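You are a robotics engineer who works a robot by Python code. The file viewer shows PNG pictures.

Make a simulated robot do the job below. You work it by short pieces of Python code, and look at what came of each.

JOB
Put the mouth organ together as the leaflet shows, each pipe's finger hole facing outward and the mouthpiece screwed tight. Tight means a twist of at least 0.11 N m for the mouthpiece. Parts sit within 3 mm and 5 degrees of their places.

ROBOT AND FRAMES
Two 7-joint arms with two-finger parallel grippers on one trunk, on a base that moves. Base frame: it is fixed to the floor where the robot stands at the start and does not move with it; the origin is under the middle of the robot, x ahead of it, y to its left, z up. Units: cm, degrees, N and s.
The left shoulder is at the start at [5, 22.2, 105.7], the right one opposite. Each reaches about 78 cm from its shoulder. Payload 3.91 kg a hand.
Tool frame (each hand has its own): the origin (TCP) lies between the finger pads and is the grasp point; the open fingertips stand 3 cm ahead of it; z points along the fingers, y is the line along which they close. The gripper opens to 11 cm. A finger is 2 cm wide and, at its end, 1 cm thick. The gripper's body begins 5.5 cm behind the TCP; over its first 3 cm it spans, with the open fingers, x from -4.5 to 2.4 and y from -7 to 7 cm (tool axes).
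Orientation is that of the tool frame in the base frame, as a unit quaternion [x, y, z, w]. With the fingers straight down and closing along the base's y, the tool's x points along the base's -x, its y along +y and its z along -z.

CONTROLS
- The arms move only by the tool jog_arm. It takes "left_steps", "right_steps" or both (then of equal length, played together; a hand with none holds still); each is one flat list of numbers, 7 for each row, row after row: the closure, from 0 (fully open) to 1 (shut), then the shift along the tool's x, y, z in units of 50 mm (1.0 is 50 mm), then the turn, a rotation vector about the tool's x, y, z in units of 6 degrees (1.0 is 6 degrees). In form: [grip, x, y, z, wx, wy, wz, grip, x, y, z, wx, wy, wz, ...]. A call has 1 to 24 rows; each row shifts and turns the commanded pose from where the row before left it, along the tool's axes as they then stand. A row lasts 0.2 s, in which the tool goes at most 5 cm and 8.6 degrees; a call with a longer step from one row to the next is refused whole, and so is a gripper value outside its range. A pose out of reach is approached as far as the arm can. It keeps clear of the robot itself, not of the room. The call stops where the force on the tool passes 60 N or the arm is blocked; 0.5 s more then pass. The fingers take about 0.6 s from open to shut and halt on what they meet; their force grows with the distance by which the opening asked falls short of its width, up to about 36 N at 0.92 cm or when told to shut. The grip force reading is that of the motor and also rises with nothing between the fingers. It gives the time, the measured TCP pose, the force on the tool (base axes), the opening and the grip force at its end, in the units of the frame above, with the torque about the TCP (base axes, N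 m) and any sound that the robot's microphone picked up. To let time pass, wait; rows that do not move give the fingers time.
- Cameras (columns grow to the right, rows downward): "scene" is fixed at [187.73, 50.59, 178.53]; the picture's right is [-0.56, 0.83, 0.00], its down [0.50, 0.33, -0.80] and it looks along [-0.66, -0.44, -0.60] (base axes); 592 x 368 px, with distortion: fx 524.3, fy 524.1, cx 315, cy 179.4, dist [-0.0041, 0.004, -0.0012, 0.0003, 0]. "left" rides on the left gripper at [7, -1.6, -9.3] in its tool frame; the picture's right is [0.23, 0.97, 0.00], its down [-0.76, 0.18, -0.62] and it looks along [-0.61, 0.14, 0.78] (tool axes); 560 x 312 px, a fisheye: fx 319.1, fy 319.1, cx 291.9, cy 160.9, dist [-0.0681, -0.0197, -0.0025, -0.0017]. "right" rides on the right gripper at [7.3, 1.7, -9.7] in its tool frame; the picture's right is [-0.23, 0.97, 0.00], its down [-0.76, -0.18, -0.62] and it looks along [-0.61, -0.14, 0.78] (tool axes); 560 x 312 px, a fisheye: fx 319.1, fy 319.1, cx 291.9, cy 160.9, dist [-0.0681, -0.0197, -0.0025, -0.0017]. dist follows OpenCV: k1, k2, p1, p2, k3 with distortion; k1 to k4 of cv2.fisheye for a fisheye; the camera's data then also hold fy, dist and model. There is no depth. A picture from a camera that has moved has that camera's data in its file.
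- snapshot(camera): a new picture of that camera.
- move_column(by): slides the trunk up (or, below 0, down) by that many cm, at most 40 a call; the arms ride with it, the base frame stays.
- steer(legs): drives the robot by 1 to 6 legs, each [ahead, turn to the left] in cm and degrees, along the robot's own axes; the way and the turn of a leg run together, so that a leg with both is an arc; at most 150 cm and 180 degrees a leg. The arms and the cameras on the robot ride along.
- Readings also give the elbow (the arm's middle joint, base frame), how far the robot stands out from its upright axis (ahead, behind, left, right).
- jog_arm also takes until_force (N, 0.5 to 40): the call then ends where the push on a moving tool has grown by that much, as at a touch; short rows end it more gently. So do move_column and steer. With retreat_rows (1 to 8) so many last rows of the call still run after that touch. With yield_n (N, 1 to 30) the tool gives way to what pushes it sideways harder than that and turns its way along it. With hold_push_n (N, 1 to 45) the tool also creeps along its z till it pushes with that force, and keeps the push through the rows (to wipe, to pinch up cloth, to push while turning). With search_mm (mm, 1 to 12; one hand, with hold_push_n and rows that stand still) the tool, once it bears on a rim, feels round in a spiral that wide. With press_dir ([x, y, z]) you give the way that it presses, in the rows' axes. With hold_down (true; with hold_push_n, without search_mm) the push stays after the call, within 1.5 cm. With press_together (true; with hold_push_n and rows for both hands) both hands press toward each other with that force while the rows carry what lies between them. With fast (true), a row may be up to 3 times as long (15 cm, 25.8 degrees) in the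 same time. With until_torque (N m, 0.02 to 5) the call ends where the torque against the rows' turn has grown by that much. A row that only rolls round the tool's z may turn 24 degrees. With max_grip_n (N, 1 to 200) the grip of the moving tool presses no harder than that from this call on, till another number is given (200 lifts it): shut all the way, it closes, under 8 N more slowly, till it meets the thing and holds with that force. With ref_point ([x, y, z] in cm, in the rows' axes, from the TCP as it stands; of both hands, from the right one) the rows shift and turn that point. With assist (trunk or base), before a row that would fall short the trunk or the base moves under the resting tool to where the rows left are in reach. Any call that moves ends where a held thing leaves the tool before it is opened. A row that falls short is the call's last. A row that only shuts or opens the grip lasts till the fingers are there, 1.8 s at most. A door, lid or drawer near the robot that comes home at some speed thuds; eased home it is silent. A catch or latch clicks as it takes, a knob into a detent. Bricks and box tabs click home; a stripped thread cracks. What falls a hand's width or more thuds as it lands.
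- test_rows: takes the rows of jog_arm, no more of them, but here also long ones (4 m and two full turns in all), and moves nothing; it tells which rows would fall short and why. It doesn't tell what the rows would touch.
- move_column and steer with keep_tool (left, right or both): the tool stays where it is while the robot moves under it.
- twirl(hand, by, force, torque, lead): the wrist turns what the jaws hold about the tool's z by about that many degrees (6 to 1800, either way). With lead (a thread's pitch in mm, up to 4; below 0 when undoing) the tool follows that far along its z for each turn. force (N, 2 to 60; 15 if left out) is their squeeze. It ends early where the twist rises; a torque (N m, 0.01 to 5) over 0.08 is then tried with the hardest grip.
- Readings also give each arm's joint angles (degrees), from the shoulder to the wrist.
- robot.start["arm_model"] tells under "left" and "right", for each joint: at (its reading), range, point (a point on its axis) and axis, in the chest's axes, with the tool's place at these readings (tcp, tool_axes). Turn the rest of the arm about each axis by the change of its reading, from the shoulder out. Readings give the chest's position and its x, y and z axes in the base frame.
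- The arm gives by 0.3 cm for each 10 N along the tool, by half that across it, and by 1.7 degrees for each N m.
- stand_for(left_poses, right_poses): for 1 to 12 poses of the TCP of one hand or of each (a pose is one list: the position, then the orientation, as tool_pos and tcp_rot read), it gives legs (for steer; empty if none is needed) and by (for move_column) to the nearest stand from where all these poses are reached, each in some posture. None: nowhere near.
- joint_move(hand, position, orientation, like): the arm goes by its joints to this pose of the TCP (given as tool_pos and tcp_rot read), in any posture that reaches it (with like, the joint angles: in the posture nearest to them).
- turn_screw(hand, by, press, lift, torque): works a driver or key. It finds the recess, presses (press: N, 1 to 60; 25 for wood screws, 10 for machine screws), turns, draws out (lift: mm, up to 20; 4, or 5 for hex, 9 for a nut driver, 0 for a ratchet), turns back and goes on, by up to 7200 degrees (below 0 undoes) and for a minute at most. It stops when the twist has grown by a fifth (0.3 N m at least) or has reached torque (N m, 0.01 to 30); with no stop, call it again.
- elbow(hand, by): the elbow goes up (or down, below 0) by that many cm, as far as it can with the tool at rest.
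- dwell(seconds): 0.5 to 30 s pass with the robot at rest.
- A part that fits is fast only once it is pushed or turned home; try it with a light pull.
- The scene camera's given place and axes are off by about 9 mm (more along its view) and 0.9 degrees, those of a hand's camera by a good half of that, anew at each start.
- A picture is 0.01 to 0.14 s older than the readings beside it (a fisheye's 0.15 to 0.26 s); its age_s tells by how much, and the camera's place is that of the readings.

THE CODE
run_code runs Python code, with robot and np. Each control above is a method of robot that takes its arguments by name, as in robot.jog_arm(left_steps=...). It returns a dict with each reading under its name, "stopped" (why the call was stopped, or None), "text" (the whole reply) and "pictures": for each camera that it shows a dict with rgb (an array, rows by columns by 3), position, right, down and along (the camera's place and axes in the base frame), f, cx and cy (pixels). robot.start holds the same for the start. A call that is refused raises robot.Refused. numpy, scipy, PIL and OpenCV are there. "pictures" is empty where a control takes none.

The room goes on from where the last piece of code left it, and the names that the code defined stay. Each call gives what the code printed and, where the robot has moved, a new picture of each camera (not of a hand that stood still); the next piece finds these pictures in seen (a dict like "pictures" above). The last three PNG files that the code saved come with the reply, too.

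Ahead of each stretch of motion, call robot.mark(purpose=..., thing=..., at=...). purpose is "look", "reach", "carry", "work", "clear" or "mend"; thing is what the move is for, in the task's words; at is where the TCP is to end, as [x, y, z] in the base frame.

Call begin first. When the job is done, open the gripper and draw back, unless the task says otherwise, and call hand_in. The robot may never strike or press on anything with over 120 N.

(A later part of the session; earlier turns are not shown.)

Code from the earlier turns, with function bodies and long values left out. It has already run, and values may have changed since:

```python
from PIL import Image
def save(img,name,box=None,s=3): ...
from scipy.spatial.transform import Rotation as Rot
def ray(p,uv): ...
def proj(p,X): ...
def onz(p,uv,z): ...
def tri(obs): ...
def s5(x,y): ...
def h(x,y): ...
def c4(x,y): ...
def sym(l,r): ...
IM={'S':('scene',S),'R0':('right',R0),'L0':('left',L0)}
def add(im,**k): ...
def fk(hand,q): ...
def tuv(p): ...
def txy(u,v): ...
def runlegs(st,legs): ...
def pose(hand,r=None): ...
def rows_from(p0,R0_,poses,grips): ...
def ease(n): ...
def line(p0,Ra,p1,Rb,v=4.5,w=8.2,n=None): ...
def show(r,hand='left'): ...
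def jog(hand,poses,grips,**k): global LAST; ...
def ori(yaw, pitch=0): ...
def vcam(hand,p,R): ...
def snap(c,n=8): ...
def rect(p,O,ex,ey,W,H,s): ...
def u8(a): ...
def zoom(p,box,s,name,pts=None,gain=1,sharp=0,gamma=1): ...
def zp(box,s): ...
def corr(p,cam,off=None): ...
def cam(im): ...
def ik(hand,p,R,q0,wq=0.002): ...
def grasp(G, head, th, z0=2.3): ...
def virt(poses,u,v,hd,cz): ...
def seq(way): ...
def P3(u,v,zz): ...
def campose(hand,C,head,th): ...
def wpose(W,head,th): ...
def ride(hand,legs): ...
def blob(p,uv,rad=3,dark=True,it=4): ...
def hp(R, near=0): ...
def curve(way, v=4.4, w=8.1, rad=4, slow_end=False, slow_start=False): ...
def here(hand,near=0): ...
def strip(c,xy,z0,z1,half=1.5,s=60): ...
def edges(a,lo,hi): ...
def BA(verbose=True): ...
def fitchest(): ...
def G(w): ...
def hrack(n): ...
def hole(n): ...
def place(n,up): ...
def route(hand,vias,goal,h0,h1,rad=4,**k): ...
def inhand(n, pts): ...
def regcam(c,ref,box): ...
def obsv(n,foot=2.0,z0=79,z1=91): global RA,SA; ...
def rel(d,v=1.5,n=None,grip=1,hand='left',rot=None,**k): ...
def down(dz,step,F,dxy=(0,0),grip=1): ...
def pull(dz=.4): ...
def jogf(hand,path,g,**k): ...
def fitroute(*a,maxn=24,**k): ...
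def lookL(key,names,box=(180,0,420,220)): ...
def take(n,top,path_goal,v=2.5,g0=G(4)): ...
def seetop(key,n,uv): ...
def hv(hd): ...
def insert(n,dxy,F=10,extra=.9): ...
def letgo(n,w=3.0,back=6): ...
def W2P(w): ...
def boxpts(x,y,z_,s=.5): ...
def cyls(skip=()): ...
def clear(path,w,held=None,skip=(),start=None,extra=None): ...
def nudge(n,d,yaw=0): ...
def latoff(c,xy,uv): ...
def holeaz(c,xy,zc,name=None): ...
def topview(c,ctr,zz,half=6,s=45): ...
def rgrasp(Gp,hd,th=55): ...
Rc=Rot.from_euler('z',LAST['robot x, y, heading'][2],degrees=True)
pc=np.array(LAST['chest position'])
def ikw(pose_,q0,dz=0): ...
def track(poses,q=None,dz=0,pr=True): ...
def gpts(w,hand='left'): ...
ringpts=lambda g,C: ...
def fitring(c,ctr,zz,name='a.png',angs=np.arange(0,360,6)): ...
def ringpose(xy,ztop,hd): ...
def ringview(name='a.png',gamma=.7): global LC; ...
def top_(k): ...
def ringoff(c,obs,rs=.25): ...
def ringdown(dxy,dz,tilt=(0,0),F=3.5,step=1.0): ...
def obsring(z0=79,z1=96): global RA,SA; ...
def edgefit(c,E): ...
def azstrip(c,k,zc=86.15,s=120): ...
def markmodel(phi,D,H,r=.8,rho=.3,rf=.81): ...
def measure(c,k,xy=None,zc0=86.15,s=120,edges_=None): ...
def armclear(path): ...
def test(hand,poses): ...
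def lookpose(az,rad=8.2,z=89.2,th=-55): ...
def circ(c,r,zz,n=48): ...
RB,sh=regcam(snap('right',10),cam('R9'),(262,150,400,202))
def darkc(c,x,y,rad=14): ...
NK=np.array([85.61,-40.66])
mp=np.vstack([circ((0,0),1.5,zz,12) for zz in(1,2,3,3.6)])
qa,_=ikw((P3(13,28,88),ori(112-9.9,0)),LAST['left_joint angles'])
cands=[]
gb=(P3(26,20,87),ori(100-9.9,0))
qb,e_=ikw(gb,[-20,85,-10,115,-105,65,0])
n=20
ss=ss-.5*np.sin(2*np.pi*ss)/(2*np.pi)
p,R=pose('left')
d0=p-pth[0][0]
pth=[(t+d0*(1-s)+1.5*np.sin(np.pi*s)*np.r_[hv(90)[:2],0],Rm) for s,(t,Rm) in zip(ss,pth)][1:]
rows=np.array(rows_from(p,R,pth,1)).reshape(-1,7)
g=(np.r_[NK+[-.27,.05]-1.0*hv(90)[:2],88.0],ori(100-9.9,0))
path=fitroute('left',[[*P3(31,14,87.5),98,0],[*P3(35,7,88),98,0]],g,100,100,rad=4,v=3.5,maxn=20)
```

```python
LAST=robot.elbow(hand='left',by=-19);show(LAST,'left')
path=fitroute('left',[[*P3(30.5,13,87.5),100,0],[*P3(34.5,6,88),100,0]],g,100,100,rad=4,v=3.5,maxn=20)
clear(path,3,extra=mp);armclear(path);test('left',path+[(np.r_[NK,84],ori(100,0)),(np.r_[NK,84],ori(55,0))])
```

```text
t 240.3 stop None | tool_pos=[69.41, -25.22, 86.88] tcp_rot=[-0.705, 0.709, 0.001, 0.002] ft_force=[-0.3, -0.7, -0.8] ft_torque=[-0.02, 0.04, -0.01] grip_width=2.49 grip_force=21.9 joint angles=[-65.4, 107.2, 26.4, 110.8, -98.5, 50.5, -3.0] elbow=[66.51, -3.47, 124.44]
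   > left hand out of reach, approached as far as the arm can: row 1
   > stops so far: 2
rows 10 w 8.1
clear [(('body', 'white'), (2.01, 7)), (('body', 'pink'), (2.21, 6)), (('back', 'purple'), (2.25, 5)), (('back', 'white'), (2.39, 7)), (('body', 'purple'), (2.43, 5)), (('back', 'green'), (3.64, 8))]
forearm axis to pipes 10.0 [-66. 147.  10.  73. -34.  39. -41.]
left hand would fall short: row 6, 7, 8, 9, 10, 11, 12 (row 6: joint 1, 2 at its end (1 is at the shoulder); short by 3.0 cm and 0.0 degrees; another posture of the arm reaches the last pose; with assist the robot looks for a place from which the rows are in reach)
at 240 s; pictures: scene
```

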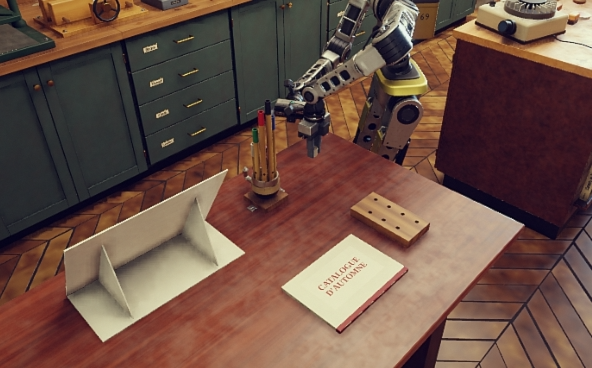

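```python
qa=np.array(LAST['left_joint angles']);done=False
for uvz,q0 in(((27,17,88),[10,60,-15,108,-120,85,-15]),((26,20,87),[-2,67,-15,111,-118,84,-15]),((26,20,87),[50,80,-75,111,-108,70,-10])):
    gb=(P3(*uvz),ori(100-9.9,0));qb,e_=ikw(gb,q0);print(uvz,qb.round(),e_)
    pth=[]
    for s in np.linspace(0,1,15):
        t,Rm,_=fk('left',qa+(qb-qa)*s);pth.append((pc+Rc.apply(t),Rc*Rot.from_matrix(Rm)))
    print(np.array([[*tuv(t[:2]),t[2]] for t,_ in pth[::2]]).round().T)
    if clear(pth,3,extra=mp)>4:
        try:
            LAST=robot.joint_move(hand='left',position=[float(x) for x in gb[0]],orientation=[float(x) for x in gb[1].as_quat()],like=[float(x) for x in qb]);show(LAST,'left');done=True;break
        except robot.Refused as ex: print(ex)
```

```text
(27, 17, 88) [   8.   59.  -17.  108. -121.   93.  -15.] 0.0019704079594992144
[[26. 28. 29. 29. 29. 28. 28. 27.]
 [20. 23. 26. 27. 27. 25. 21. 17.]
 [87. 88. 89. 89. 88. 88. 87. 88.]]
clear [(('back', 'purple'), (6.16, 13)), (('body', 'purple'), (6.34, 14)), (('cam', 'purple'), (6.51, 9)), (('back', 'blue'), (6.72, 13)), (('cam', 'blue'), (6.84, 6)), (('body', 'blue'), (6.92, 13))]
t 243.4 stop None | tool_pos=[70.11, -28.18, 88.03] tcp_rot=[0.708, -0.707, 0.001, 0.001] ft_force=[-0.2, 0.0, -0.2] ft_torque=[0.01, 0.01, 0.06] grip_width=2.49 grip_force=20.7 joint angles=[6.8, 58.8, -15.6, 107.9, -121.6, 92.6, -16.2] elbow=[60.34, -0.64, 106.63]
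   > stops so far: 2
at 243 s; pictures: scene, left
```

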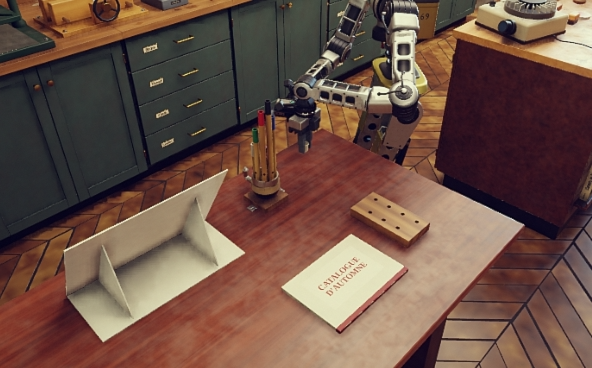

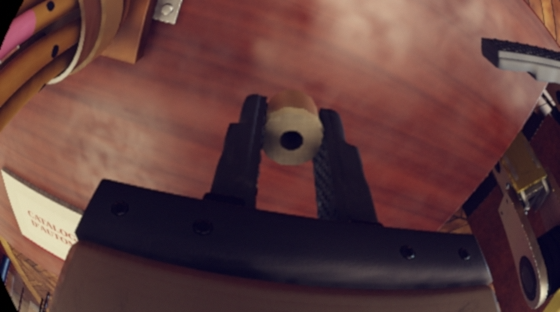

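```python
g=(np.r_[NK+[-.27,.05],89.8],ori(105-9.9,0))
path=fitroute('left',[[*P3(31,10.5,89),100,0],[*P3(36,6,89.8),100,0]],g,100,105,rad=4,v=3.2,maxn=20)
c1=clear(path,3,extra=mp);c2=armclear(path)
if c1>1.5 and c2>7 and test('left',path+[(np.r_[NK,84],ori(100,0)),(np.r_[NK,84],ori(55,0))]):
    r=jogf('left',path+[path[-1]]*2,1)
    LL=corr(snap('left',10),'left');RC=corr(snap('right',10),'right')
    zoom(LL,(230,40,370,170),7,'a.png',gamma=.9,pts=[proj(LL,np.r_[pose('left')[0][:2],zz]) for zz in(80.85,81.85)])
    zoom(RC,(240,0,420,100),6,'b.png')
    Image.fromarray(np.hstack([azstrip(LL,k) for k in('pink','white')])).save('c.png')
```

```text
rows 9 w 8.1
clear [(('body', 'white'), (1.19, 7)), (('back', 'purple'), (2.26, 4)), (('back', 'green'), (2.41, 8)), (('body', 'purple'), (2.43, 4)), (('body', 'green'), (2.83, 7)), (('body', 'pink'), (3.49, 5))]
forearm axis to pipes 9.0 [  52.   30.  -21.   47. -145.   96.  -41.]
at 243 s; pictures: none, as the robot has not moved
```

```python
g=(np.r_[NK+[-.27,.05],89.8],ori(100-9.9,0))
path=fitroute('left',[[*P3(31,10.5,89),100,0],[*P3(36,6,89.8),100,0]],g,100,100,rad=4,v=3.2,maxn=20)
c1=clear(path,3,extra=mp);c2=armclear(path)
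if c1>1.3 and c2>7 and test('left',path+[(np.r_[NK,84],ori(100,0)),(np.r_[NK,84],ori(55,0))]):
    r=jogf('left',path+[path[-1]]*2,1)
    LL=corr(snap('left',10),'left');RC=corr(snap('right',10),'right')
    zoom(LL,(230,40,370,170),7,'a.png',gamma=.9,pts=[proj(LL,np.r_[pose('left')[0][:2],zz]) for zz in(80.85,81.85)])
    zoom(RC,(240,0,420,100),6,'b.png')
    Image.fromarray(np.hstack([azstrip(LL,k) for k in('pink','white')])).save('c.png')
```

```text
rows 9 w 8.1
clear [(('body', 'white'), (1.54, 7)), (('back', 'purple'), (2.26, 4)), (('body', 'purple'), (2.43, 4)), (('back', 'green'), (2.82, 8)), (('body', 'green'), (3.28, 7)), (('body', 'pink'), (3.5, 5))]
forearm axis to pipes 9.0 [  52.   30.  -21.   47. -145.   96.  -46.]
every row is in reach
t 245.8 stop None | tool_pos=[85.41, -40.61, 89.81] tcp_rot=[0.708, -0.706, -0.001, -0.002] ft_force=[-0.5, 0.7, -0.7] ft_torque=[0.0, -0.01, 0.04] grip_width=2.49 grip_force=20.9 joint angles=[55.1, 34.2, -33.7, 46.1, -133.9, 92.1, -42.9] elbow=[64.5, -20.76, 109.17]
   > left joints allow a turn about the tool's z of: [130.0, -220.0]
   > stops so far: 2
pink
   view az 288.1 D 15.4
   []
   []
   [(12, 6.6), (40, 5.4), (60, 2.3), (100, 1.3), (234, 1.0)]
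white
   view az 273.3 D 14.7
   []
   [(303, 3.3), (327, 1.9)]
   [(202, 1.9), (223, 2.3), (270, 6.1), (318, 5.8)]
at 246 s; pictures: scene, left, a.png, b.png, c.png
```

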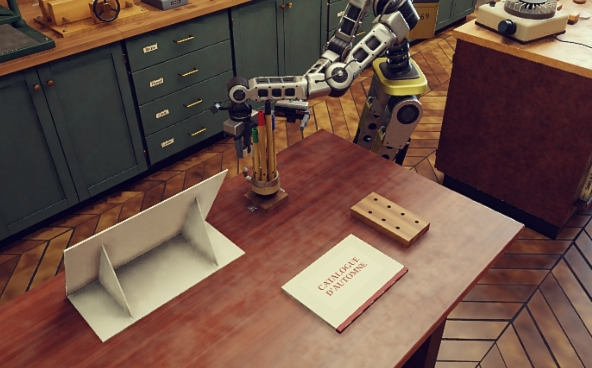

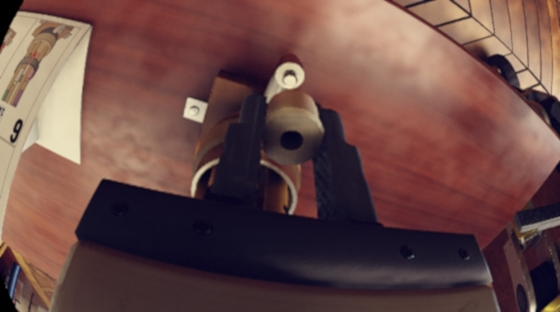

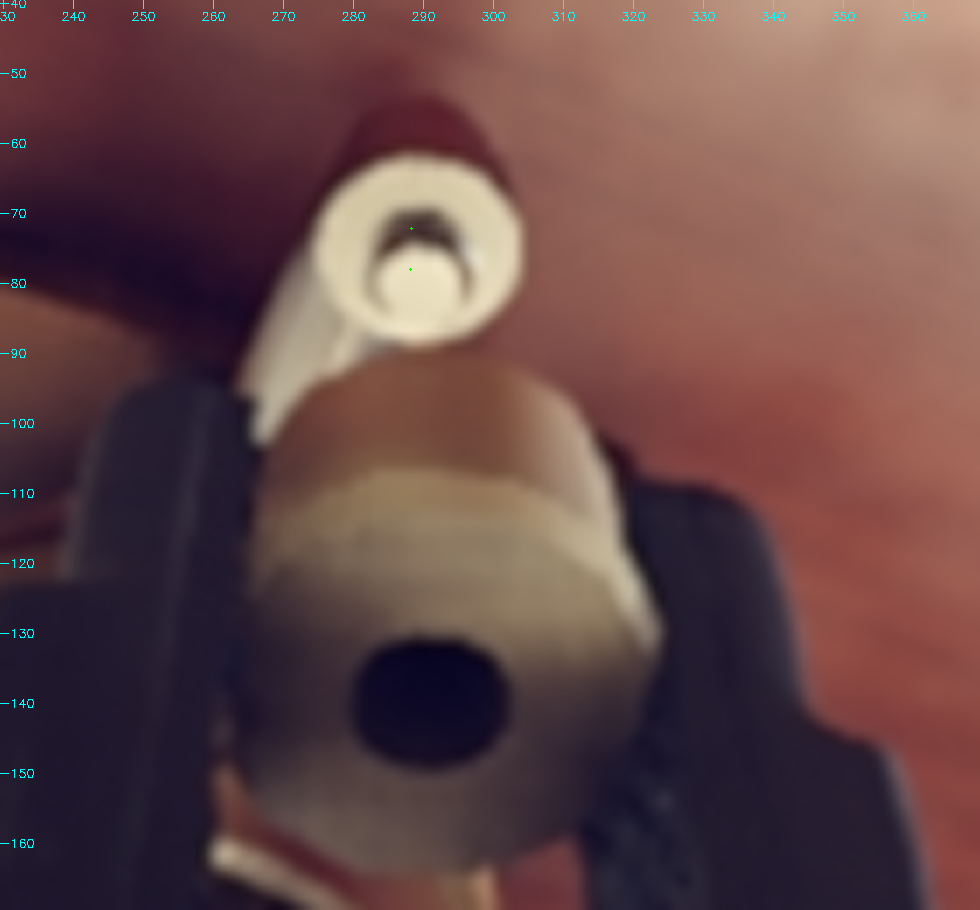

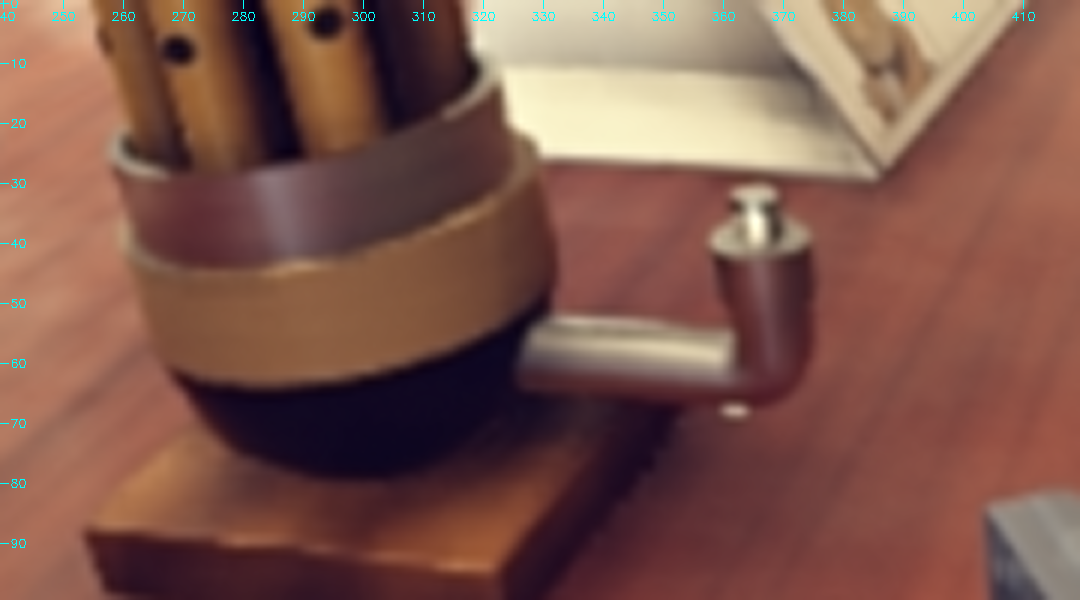

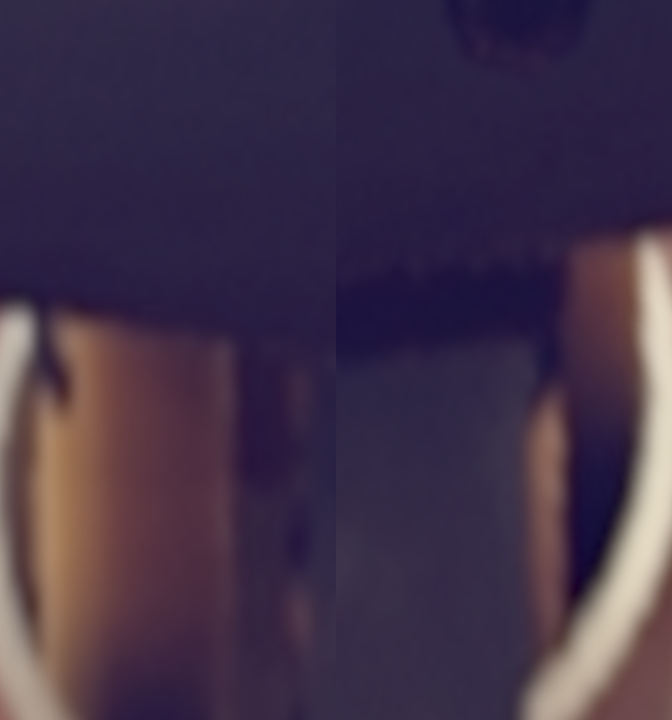

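```python
p,R=pose('left');z=zp((230,40,370,170),7)
S1=onz(LL,z(418,285),81.85);S0=onz(LL,z(417,250),80.85);Mt=onz(LL,z(431,703),p[2]-1.12)
print(S1,S0,Mt,R.inv().apply(Mt-p),R.apply([0,0,1]));MO=R.inv().apply(Mt-p)
R1=ori(105-9.9,0);e=np.r_[(S0+S1)[:2]/2-R1.apply(MO)[:2],86.0];print(e)
path=line(p,R,e,R1,v=1.5)
clear(path,3)
r=jog('left',path+[path[-1]]*2,1,until_force=4)
LM=corr(snap('left',10),'left');RD=corr(snap('right',10),'right')
zoom(RD,(330,0,400,70),12,'b.png')
SC=corr(snap('scene',10),'scene');zoom(SC,(205,85,295,205),8,'a.png')
```

```text
[ 85.304 -40.469  81.85 ] [ 85.3   -40.396  80.85 ] [ 85.234 -40.603  88.69 ] [-0.003  0.178  1.12 ] [ 0.001  0.004 -1.   ]
[ 85.479 -40.419  86.   ]
clear [(('back', 'white'), (0.68, 3)), (('body', 'white'), (0.98, 3)), (('body', 'pink'), (1.98, 3)), (('back', 'green'), (2.18, 3)), (('body', 'green'), (2.68, 3)), (('back', 'pink'), (3.15, 3))]
t 247.9 stop None | tool_pos=[85.31, -40.54, 85.92] tcp_rot=[0.736, -0.677, -0.002, -0.001] ft_force=[-0.1, 1.3, -1.2] ft_torque=[0.01, 0.01, 0.02] grip_width=2.49 grip_force=21.6 joint angles=[54.1, 31.8, -34.3, 39.5, -134.6, 86.2, -40.8] elbow=[63.8, -21.64, 108.51]
   > left joints allow a turn about the tool's z of: [130.0, -220.0]
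   > stops so far: 2
at 248 s; pictures: scene, left, b.png, a.png
```

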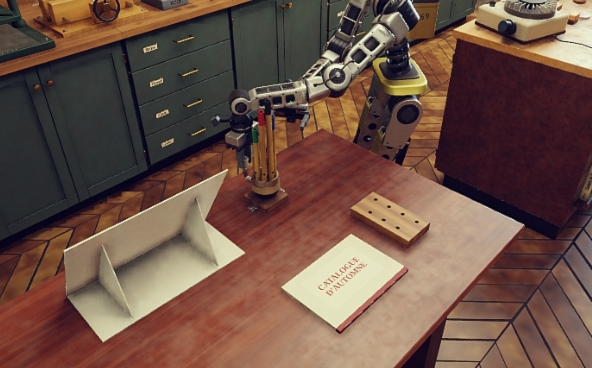

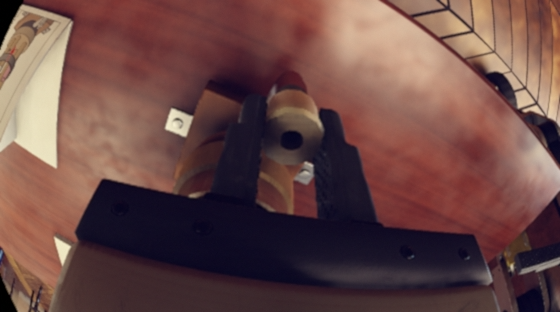

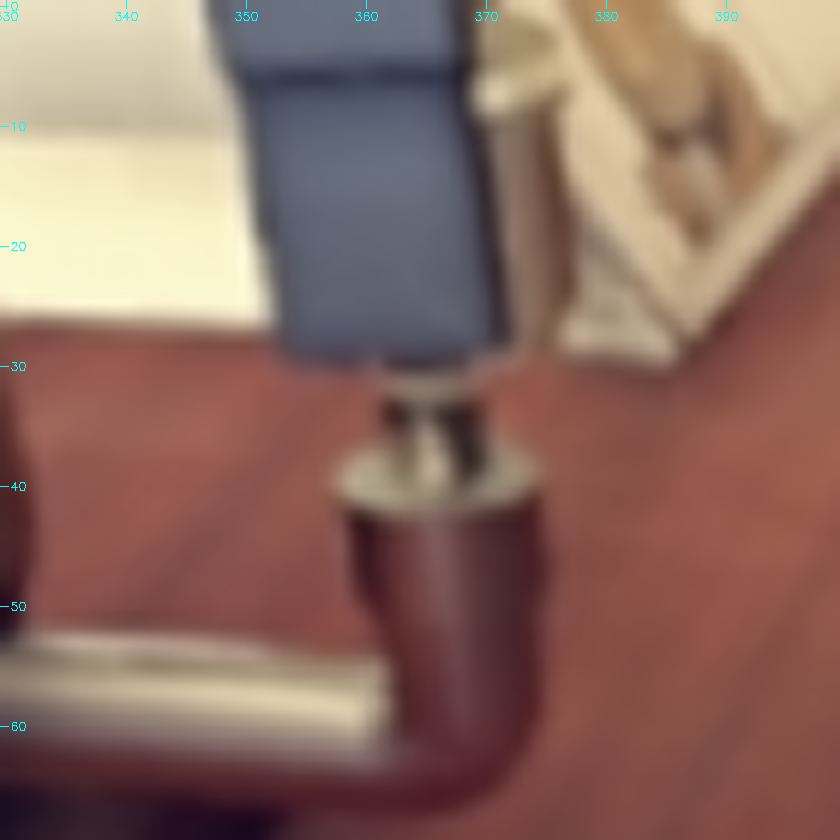

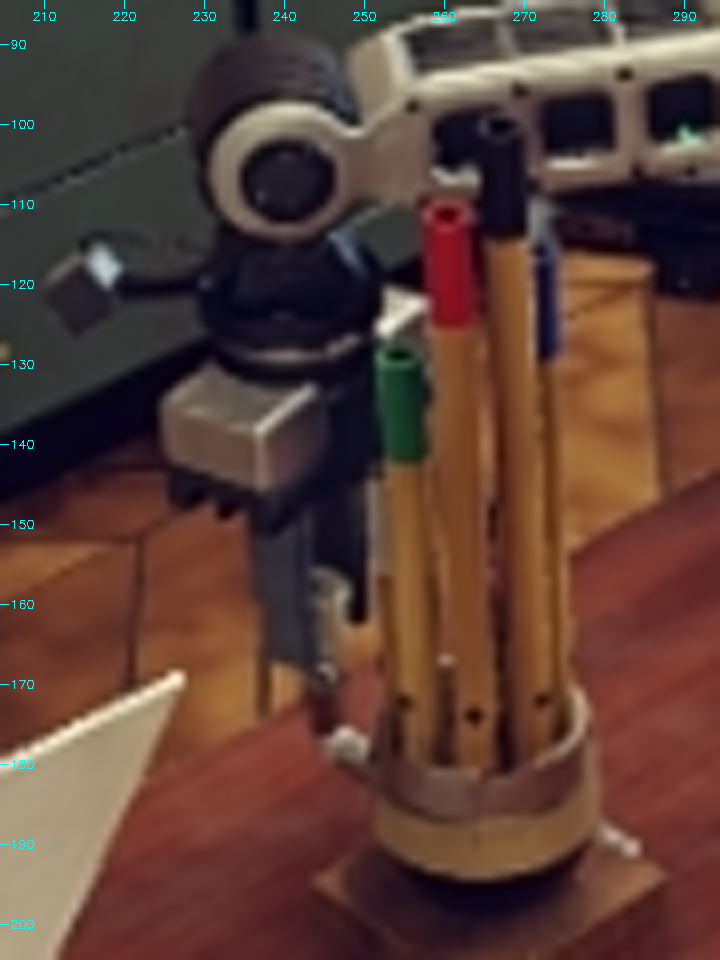

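```python
ims=[]
for c in(RD,LM):
    a,e_,d_,D_=strip(c,np.r_[NK,81],76,87,2.5,70);a=u8(255*(a.clip(0)/255)**.8).copy();print(e_,d_,D_);ims.append(a)
Image.fromarray(np.hstack(ims)).save('a.png')
L=[k for k,v in globals().items() if isinstance(v,dict) and 'rgb' in v and 'position' in v];print([(k,np.round(globals()[k]['position']).tolist()) for k in L])
D=[k for k,v in globals().items() if isinstance(v,dict) and v and all(isinstance(x,dict) and 'rgb' in x for x in v.values())];print([(k,list(globals()[k])) for k in D])
```

```text
[ 0.19  -0.982  0.   ] [0.982 0.19 ] 32.99820692605937
[0.965 0.263 0.   ] [-0.263  0.965] 7.90869747579205
[('c', [88.0, -48.0, 97.0]), ('S', [188.0, 51.0, 179.0]), ('R0', [30.0, -14.0, 121.0]), ('L0', [31.0, 12.0, 122.0]), ('pp', [30.0, -14.0, 121.0]), ('Sc', [187.0, 51.0, 178.0]), ('LF', [95.0, -29.0, 121.0]), ('L2', [115.0, -71.0, 106.0]), ('S2', [188.0, 51.0, 179.0]), ('L5', [53.0, 10.0, 93.0]), ('S6', [188.0, 51.0, 179.0]), ('R9', [59.0, -45.0, 103.0]), ('RA', [59.0, -45.0, 104.0]), ('SA', [187.0, 51.0, 178.0]), ('La', [86.0, -46.0, 99.0]), ('RC', [53.0, -47.0, 95.0]), ('Sn', [188.0, 51.0, 179.0]), ('LC', [87.0, -26.0, 97.0]), ('c18', [57.0, -28.0, 89.0]), ('raw', [87.0, -25.0, 125.0]), ('cc', [87.0, -25.0, 97.0]), ('LCa', [87.0, -25.0, 97.0]), ('LB', [85.0, -19.0, 102.0]), ('LD', [102.0, -34.0, 114.0]), ('LE', [95.0, -29.0, 125.0]), ('LG', [86.0, -19.0, 102.0]), ('LH', [75.0, -26.0, 101.0]), ('LI', [60.0, -21.0, 94.0]), ('RB', [59.0, -45.0, 104.0]), ('LJ', [60.0, -21.0, 88.0]), ('LK', [60.0, -21.0, 88.0]), ('LL', [87.0, -48.0, 100.0]), ('LM', [88.0, -48.0, 97.0]), ('RD', [53.0, -47.0, 95.0]), ('SC', [187.0, 51.0, 178.0])]
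[('seen', ['scene', 'right', 'left']), ('P', ['scene', 'right', 'left'])]
at 248 s; pictures: a.png
```

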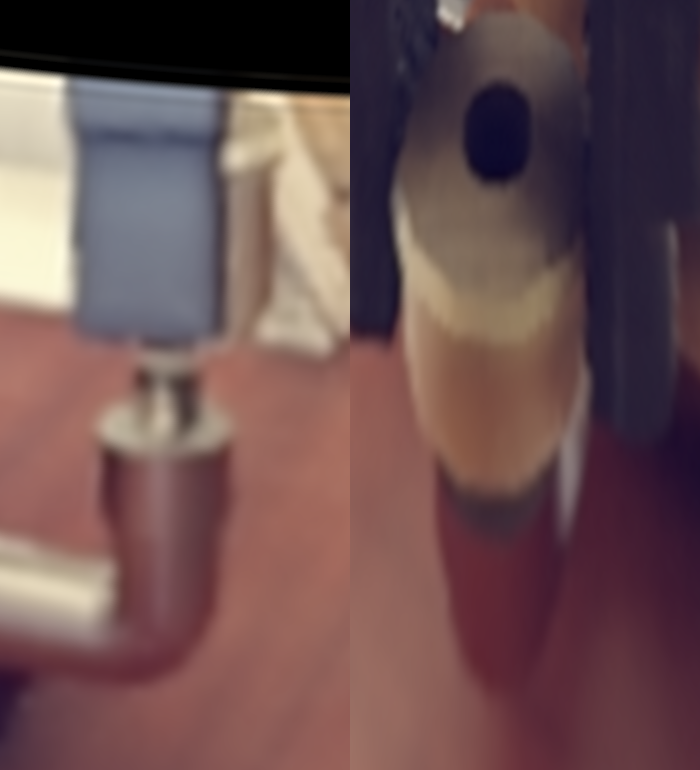

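```python
p,R=pose('left');e=p+[.06,.21,0]
path=[(e+[0,0,-.1],R)]+[(e+[0,0,-.1-.15*i],R) for i in range(1,12)]
r=jog('left',path,1,until_force=3)
LN=corr(snap('left',10),'left');RE=corr(snap('right',10),'right')
def neckview(cs,name='a.png'):
    ims=[]
    for c in cs:
        a,e_,d_,D_=strip(c,np.r_[NK,81],78,86,2.2,100);a=u8(255*(a.clip(0)/255)**.8).copy();ims.append(a)
    Image.fromarray(np.hstack(ims)).save(name)
neckview((RD,RE,LN))
ks=[k for k in IM if IM[k][0]=='right'];print(ks)
ims=[IM[k][1]['rgb'] for k in ks]+[RA['rgb'],RB['rgb']]
ims=ims[-6:]+[ims[0]*0]*(6-len(ims[-6:]))
Image.fromarray(np.vstack([np.hstack(ims[i:i+2]) for i in(0,2,4)])).save('b.png')
```

```text
t 249.6 stop stopped in row 6 (left hand): the force on the tool changed by as much as was asked; the commanded pose now lies on the row's line, as far along as the tool got | tool_pos=[85.39, -40.37, 85.44] tcp_rot=[0.736, -0.677, -0.002, 0.0] ft_force=[-0.3, 0.1, 0.4] ft_torque=[-0.04, -0.01, 0.0] grip_width=2.49 grip_force=21.5 joint angles=[53.9, 31.7, -34.4, 38.5, -134.5, 85.2, -41.3] elbow=[63.9, -21.56, 108.45]
   > left joints allow a turn about the tool's z of: [130.0, -220.0]
   > stops so far: 2
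   > stopped in row 6 (left hand): the force on the tool changed by as much as was asked; the commanded pose now lies on the row's line, as far along as the tool got
['R0', 'R1', 'R4', 'R7', 'R8', 'R9']
at 250 s; pictures: scene, left, a.png, b.png
```

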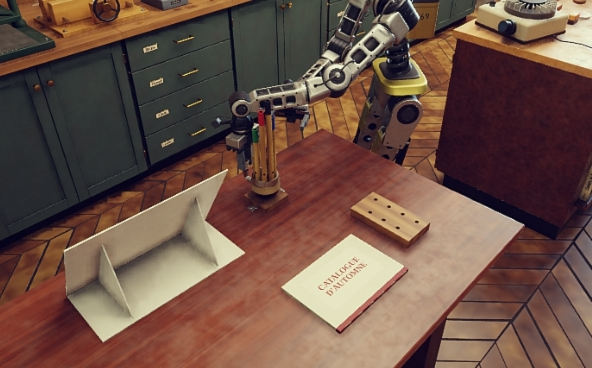

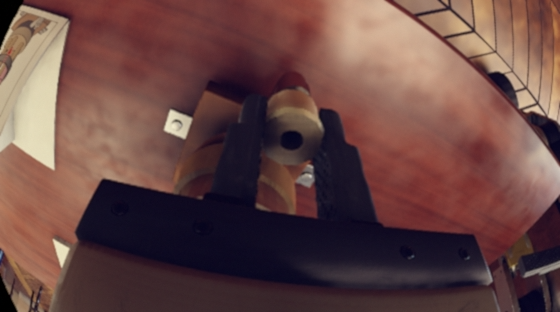

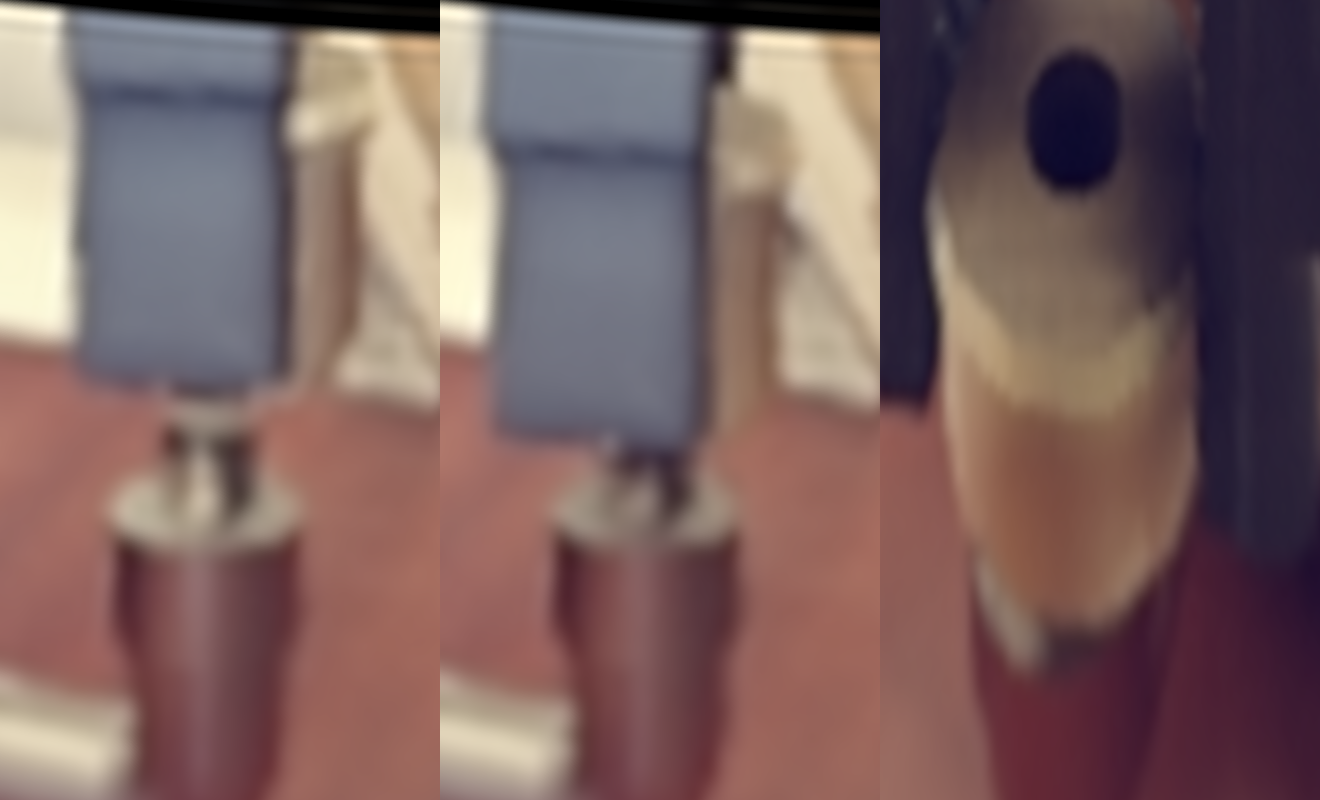

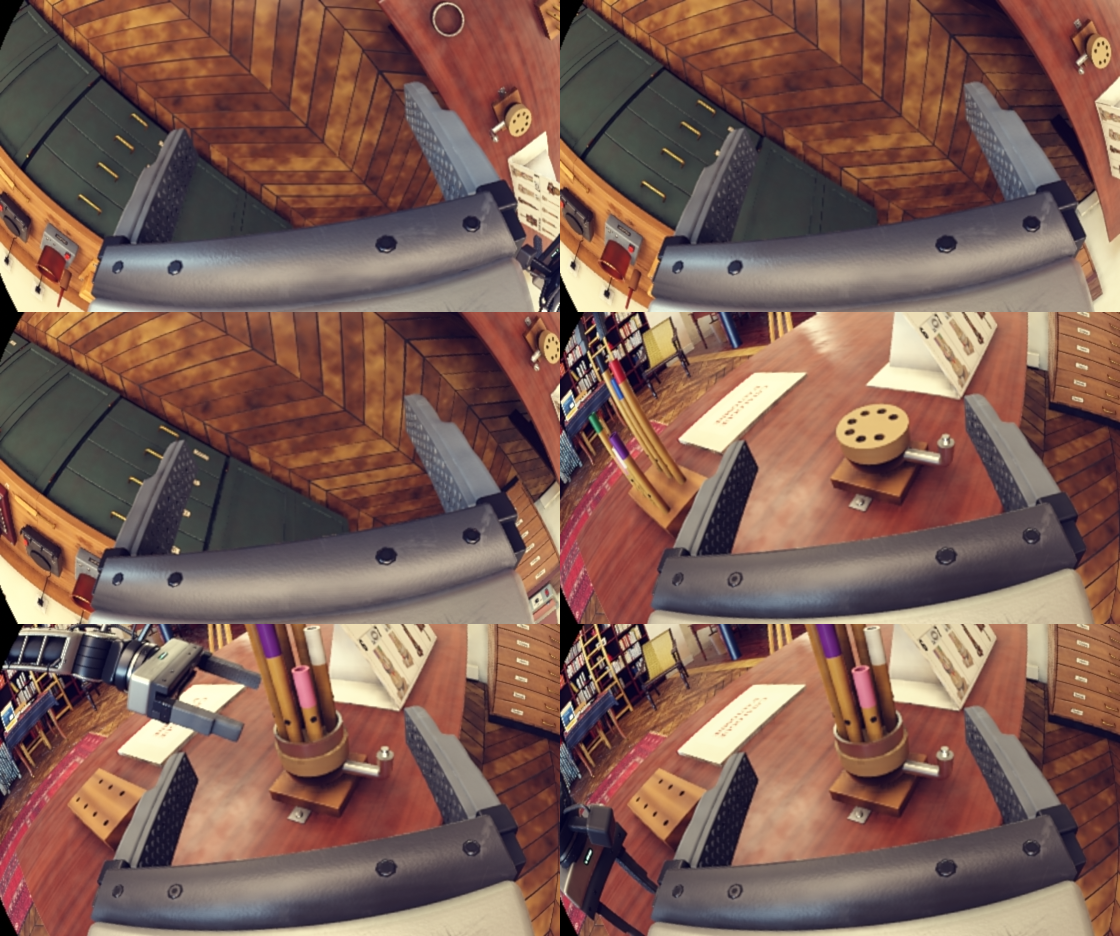

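```python
robot.mark(purpose='work',thing='mouthpiece',at=[85.4,-40.4,84.6])
LAST=robot.jog_arm(left_steps=[1,0,0,0,0,0,0]*6,hold_push_n=6);show(LAST,'left');print(LAST['text'])
LN=corr(snap('left',10),'left');RF=corr(snap('right',10),'right');neckview((RE,RF,LN))
```

```text
t 250.9 stop None | tool_pos=[85.41, -40.36, 85.44] tcp_rot=[0.738, -0.675, 0.0, 0.001] ft_force=[-1.0, 1.1, 5.9] ft_torque=[0.02, 0.08, -0.03] grip_width=2.49 grip_force=21.1 joint angles=[54.1, 31.6, -34.4, 38.0, -134.3, 85.0, -41.3] elbow=[63.9, -21.56, 108.45]
   > left joints allow a turn about the tool's z of: [130.0, -220.0]
   > stops so far: 2
time: 250.9
left_tool_pos: [85.41, -40.36, 85.44]
left_tcp_rot: [0.738, -0.675, 0.0, 0.001]
left_ft_force: [-1.0, 1.1, 5.9]
left_mean force: [-1.33, 0.94, 5.03]
left_ft_torque: [0.02, 0.08, -0.03]
left_grip_width: 2.49
left_grip_force: 21.1
left_joint angles: [54.1, 31.6, -34.4, 38.0, -134.3, 85.0, -41.3]
left_elbow: [63.9, -21.56, 108.45]
right_tool_pos: [61.21, -41.89, 86.43]
right_tcp_rot: [0.724, 0.136, 0.665, -0.122]
right_ft_force: [0.0, -0.4, 0.6]
right_mean force: [-0.06, -0.14, 0.03]
right_ft_torque: [-0.01, 0.04, 0.01]
right_grip_width: 11.01
right_grip_force: 0.1
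right_joint angles: [21.9, -5.7, -55.6, 61.7, -60.1, 20.5, -107.8]
right_elbow: [15.41, -48.98, 95.21]
left joints allow a turn about the tool's z of: [130.0, -220.0]
trunk travel left (down, up): [-46.4, 1.9]
robot x, y, heading: [18.1, -24.34, -50.3]
stands out: [64.7, 29.3, 47.5, 29.3]
chest position: [18.22, -24.31, 122.2]
chest axes: [[0.6386, -0.7695, 0.0006], [0.7695, 0.6386, 0.0004], [-0.0007, 0.0002, 1.0]]
stops so far: 2
at 251 s; pictures: scene, a.png
```

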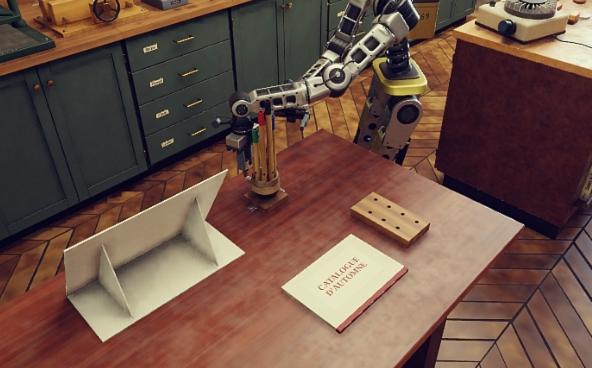

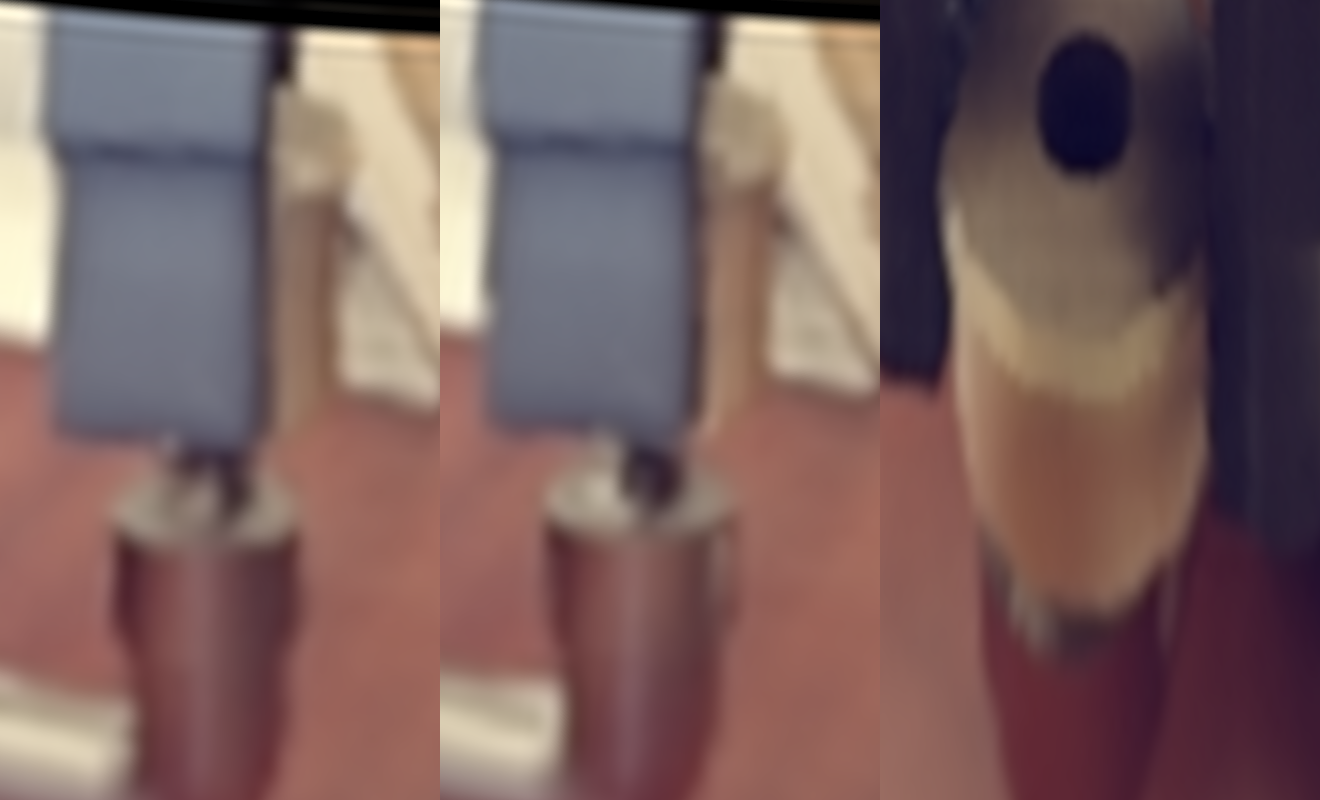

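```python
def turn(deg,n,grip=1,**k):
    global LAST
    rows=[]
    for d in np.diff(np.r_[0,ease(n)])*deg: rows+=[grip,0,0,0,0,0,float(d/6)]
    LAST=robot.jog_arm(left_steps=rows+[grip,0,0,0,0,0,0]*k.pop('still',0),**k);show(LAST,'left');print(hp(pose('left')[1],90),LAST.get('left_mean force'))
turn(41,7,hold_push_n=5,until_torque=.1,ref_point=[.18,0,0],still=2)
LN=corr(snap('left',10),'left');RG=corr(snap('right',10),'right');neckview((RF,RG,LN))
SC=corr(snap('scene',10),'scene');zoom(SC,(205,85,295,205),8,'b.png',gamma=.7)
```

```text
t 252.9 stop None | tool_pos=[85.47, -40.25, 85.05] tcp_rot=[-0.455, 0.89, -0.002, -0.003] ft_force=[-3.9, -0.7, 3.8] ft_torque=[0.03, 0.04, -0.02] grip_width=2.49 grip_force=21.3 joint angles=[55.4, 32.6, -40.3, 36.8, -129.1, 82.7, -81.6] elbow=[64.28, -21.59, 108.76]
   > left joints allow a turn about the tool's z of: [90.0, -260.0]
   > stops so far: 2
(np.float64(64.05567335069887), np.float64(-0.4105955090562336)) [-3.92, -1.23, 2.38]
at 253 s; pictures: scene, left, a.png, b.png
```

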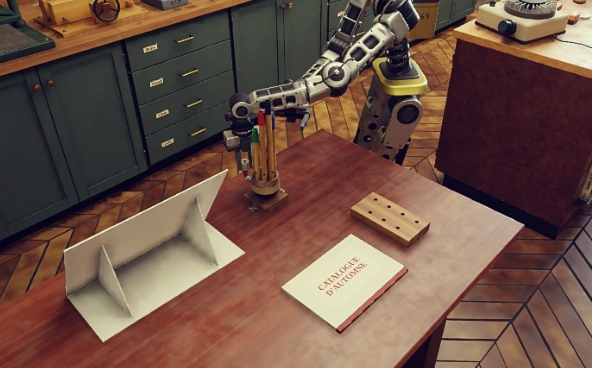

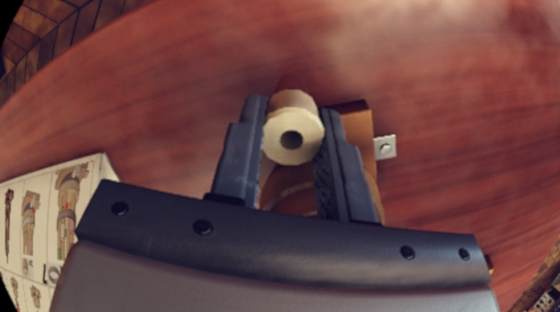

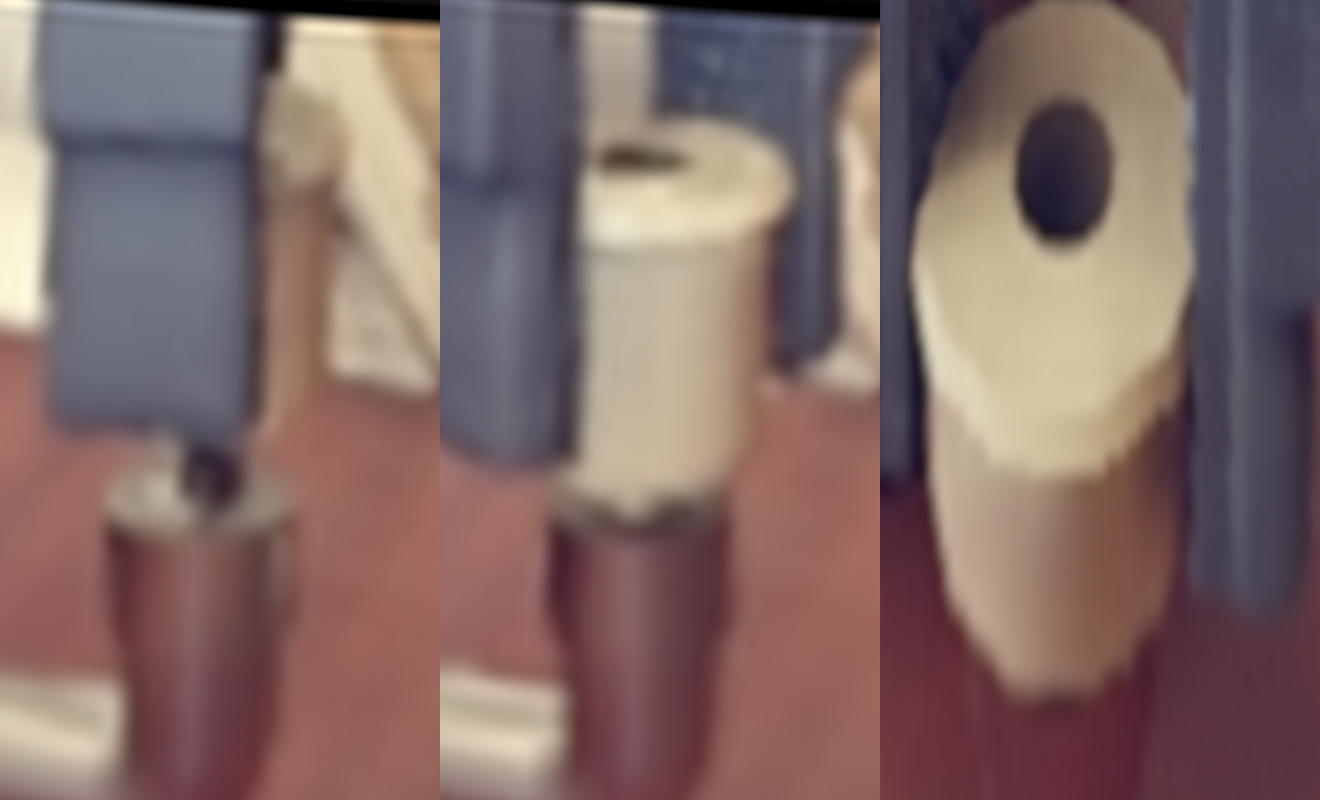

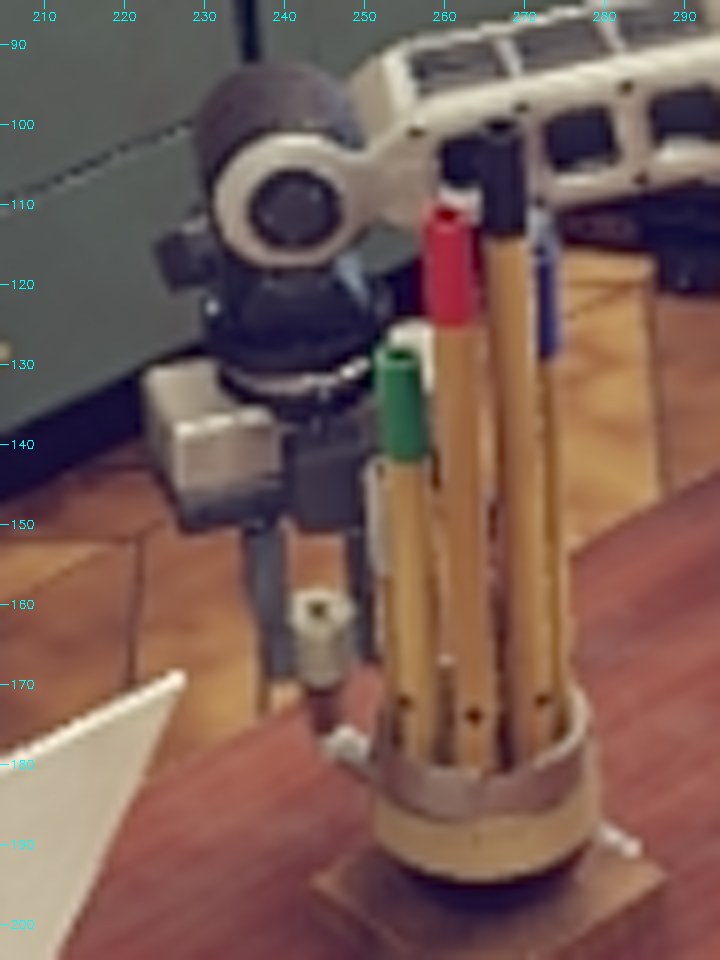

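```python
p,R=pose('left');d=R.inv().apply([-.05,-.015,0])/5
LAST=robot.jog_arm(left_steps=[1,float(d[0]),float(d[1]),0,0,0,0]+[1,0,0,0,0,0,0]*5,hold_push_n=6);show(LAST,'left');print(LAST['left_mean force'])
RH=corr(snap('right',10),'right');neckview((RC,RG,RH))
```

```text
t 254.3 stop None | tool_pos=[85.47, -40.25, 85.05] tcp_rot=[-0.455, 0.89, -0.002, -0.003] ft_force=[-3.8, 0.2, 4.9] ft_torque=[0.02, 0.09, 0.01] grip_width=2.49 grip_force=21.9 joint angles=[55.4, 32.5, -40.3, 36.6, -129.1, 82.7, -81.7] elbow=[64.28, -21.59, 108.76]
   > left joints allow a turn about the tool's z of: [90.0, -260.0]
   > stops so far: 2
[-3.68, -0.4, 5.97]
at 254 s; pictures: scene, a.png
```

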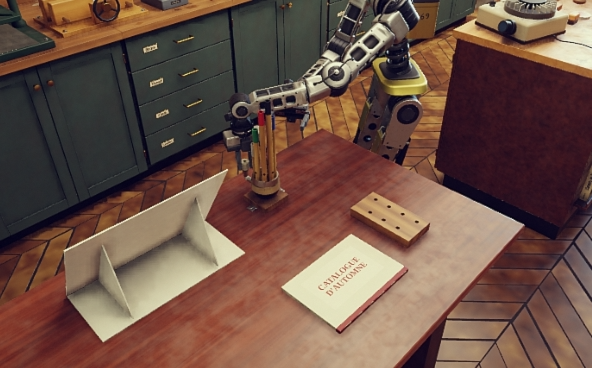

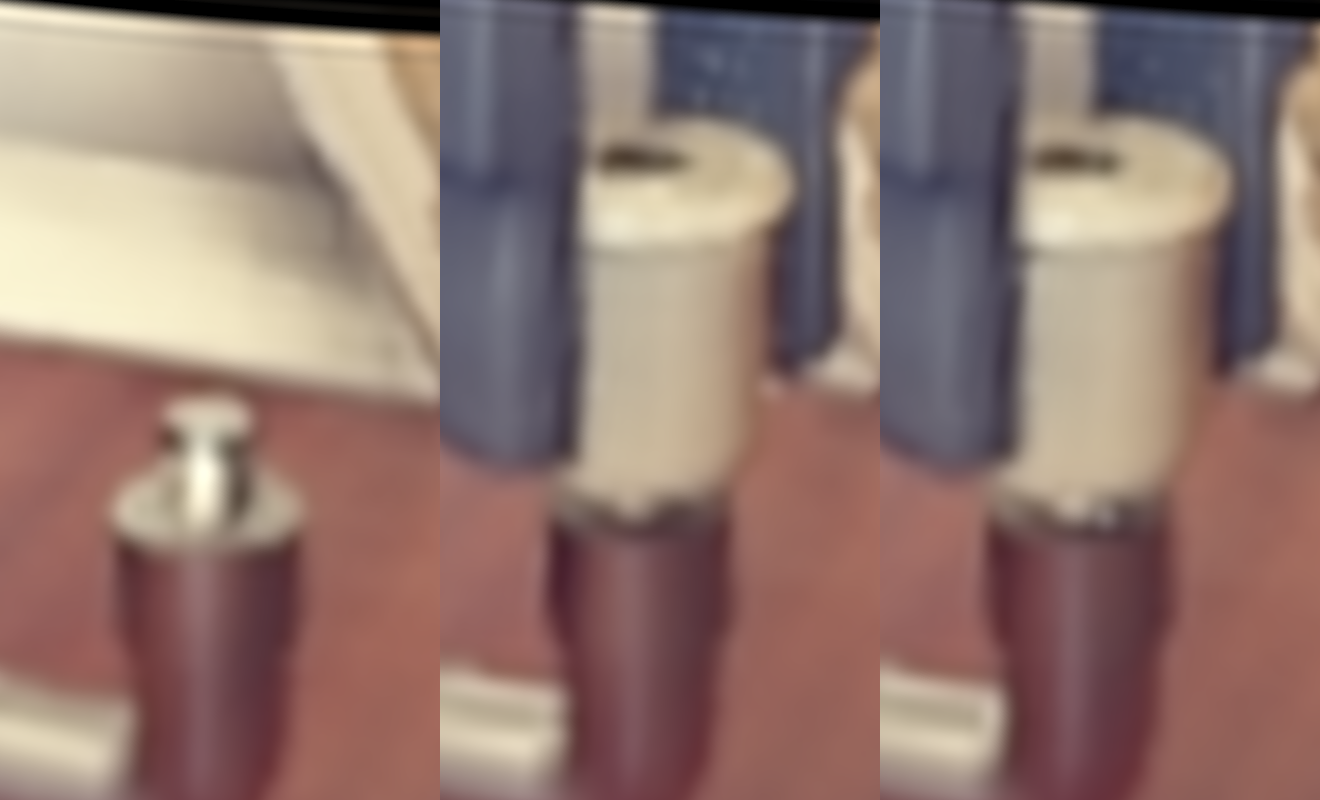

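```python
def back(dxy=(0,0),dz=0,hd=112,close=True,gn=8):
    p,R=pose('left');R1=ori(hd-9.9,0);e=p+[dxy[0],dxy[1],dz]
    path=[(p,R)]+line(p,R,e,R1,n=4);gr=[G(3.5)]*5
    rows=np.array(rows_from(p,R,path,gr)).reshape(-1,7);rows[0,1:]=0
    rows=np.vstack([rows,[1 if close else G(3.5),0,0,0,0,0,0]])
    global LAST
    LAST=robot.jog_arm(left_steps=[float(x) for x in rows.ravel()],fast=True,max_grip_n=gn);show(LAST,'left')
def holepx():
    c=corr(snap('left',4),'left');f=c['f32'].mean(2);x,y=darkc(c,291,140,rad=17);x,y=darkc(c,x,y,rad=15);return np.round([x,y],1)
print(holepx())
p,R=pose('left');back(dxy=R.apply([.1,0,0])[:2]+[-.06,0],close=False)
print(holepx(),hp(pose('left')[1],90))
LN=corr(snap('left',10),'left');RI=corr(snap('right',10),'right');neckview((RH,RI,LN))
```

```text
[292.3 141.2]
t 256.8 stop None | tool_pos=[85.43, -40.38, 84.73] tcp_rot=[0.778, -0.628, -0.001, -0.001] ft_force=[0.6, -0.5, 0.6] ft_torque=[0.02, -0.01, 0.01] grip_width=3.51 grip_force=0.0 joint angles=[54.5, 31.6, -37.5, 36.8, -132.2, 83.3, -33.8] elbow=[63.84, -21.32, 108.17]
   > left joints allow a turn about the tool's z of: [140.0, -210.0]
   > stops so far: 2
[294.2 146. ] (np.float64(112.07918105252415), np.float64(0.1611691447924463))
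at 257 s; pictures: scene, left, a.png
```

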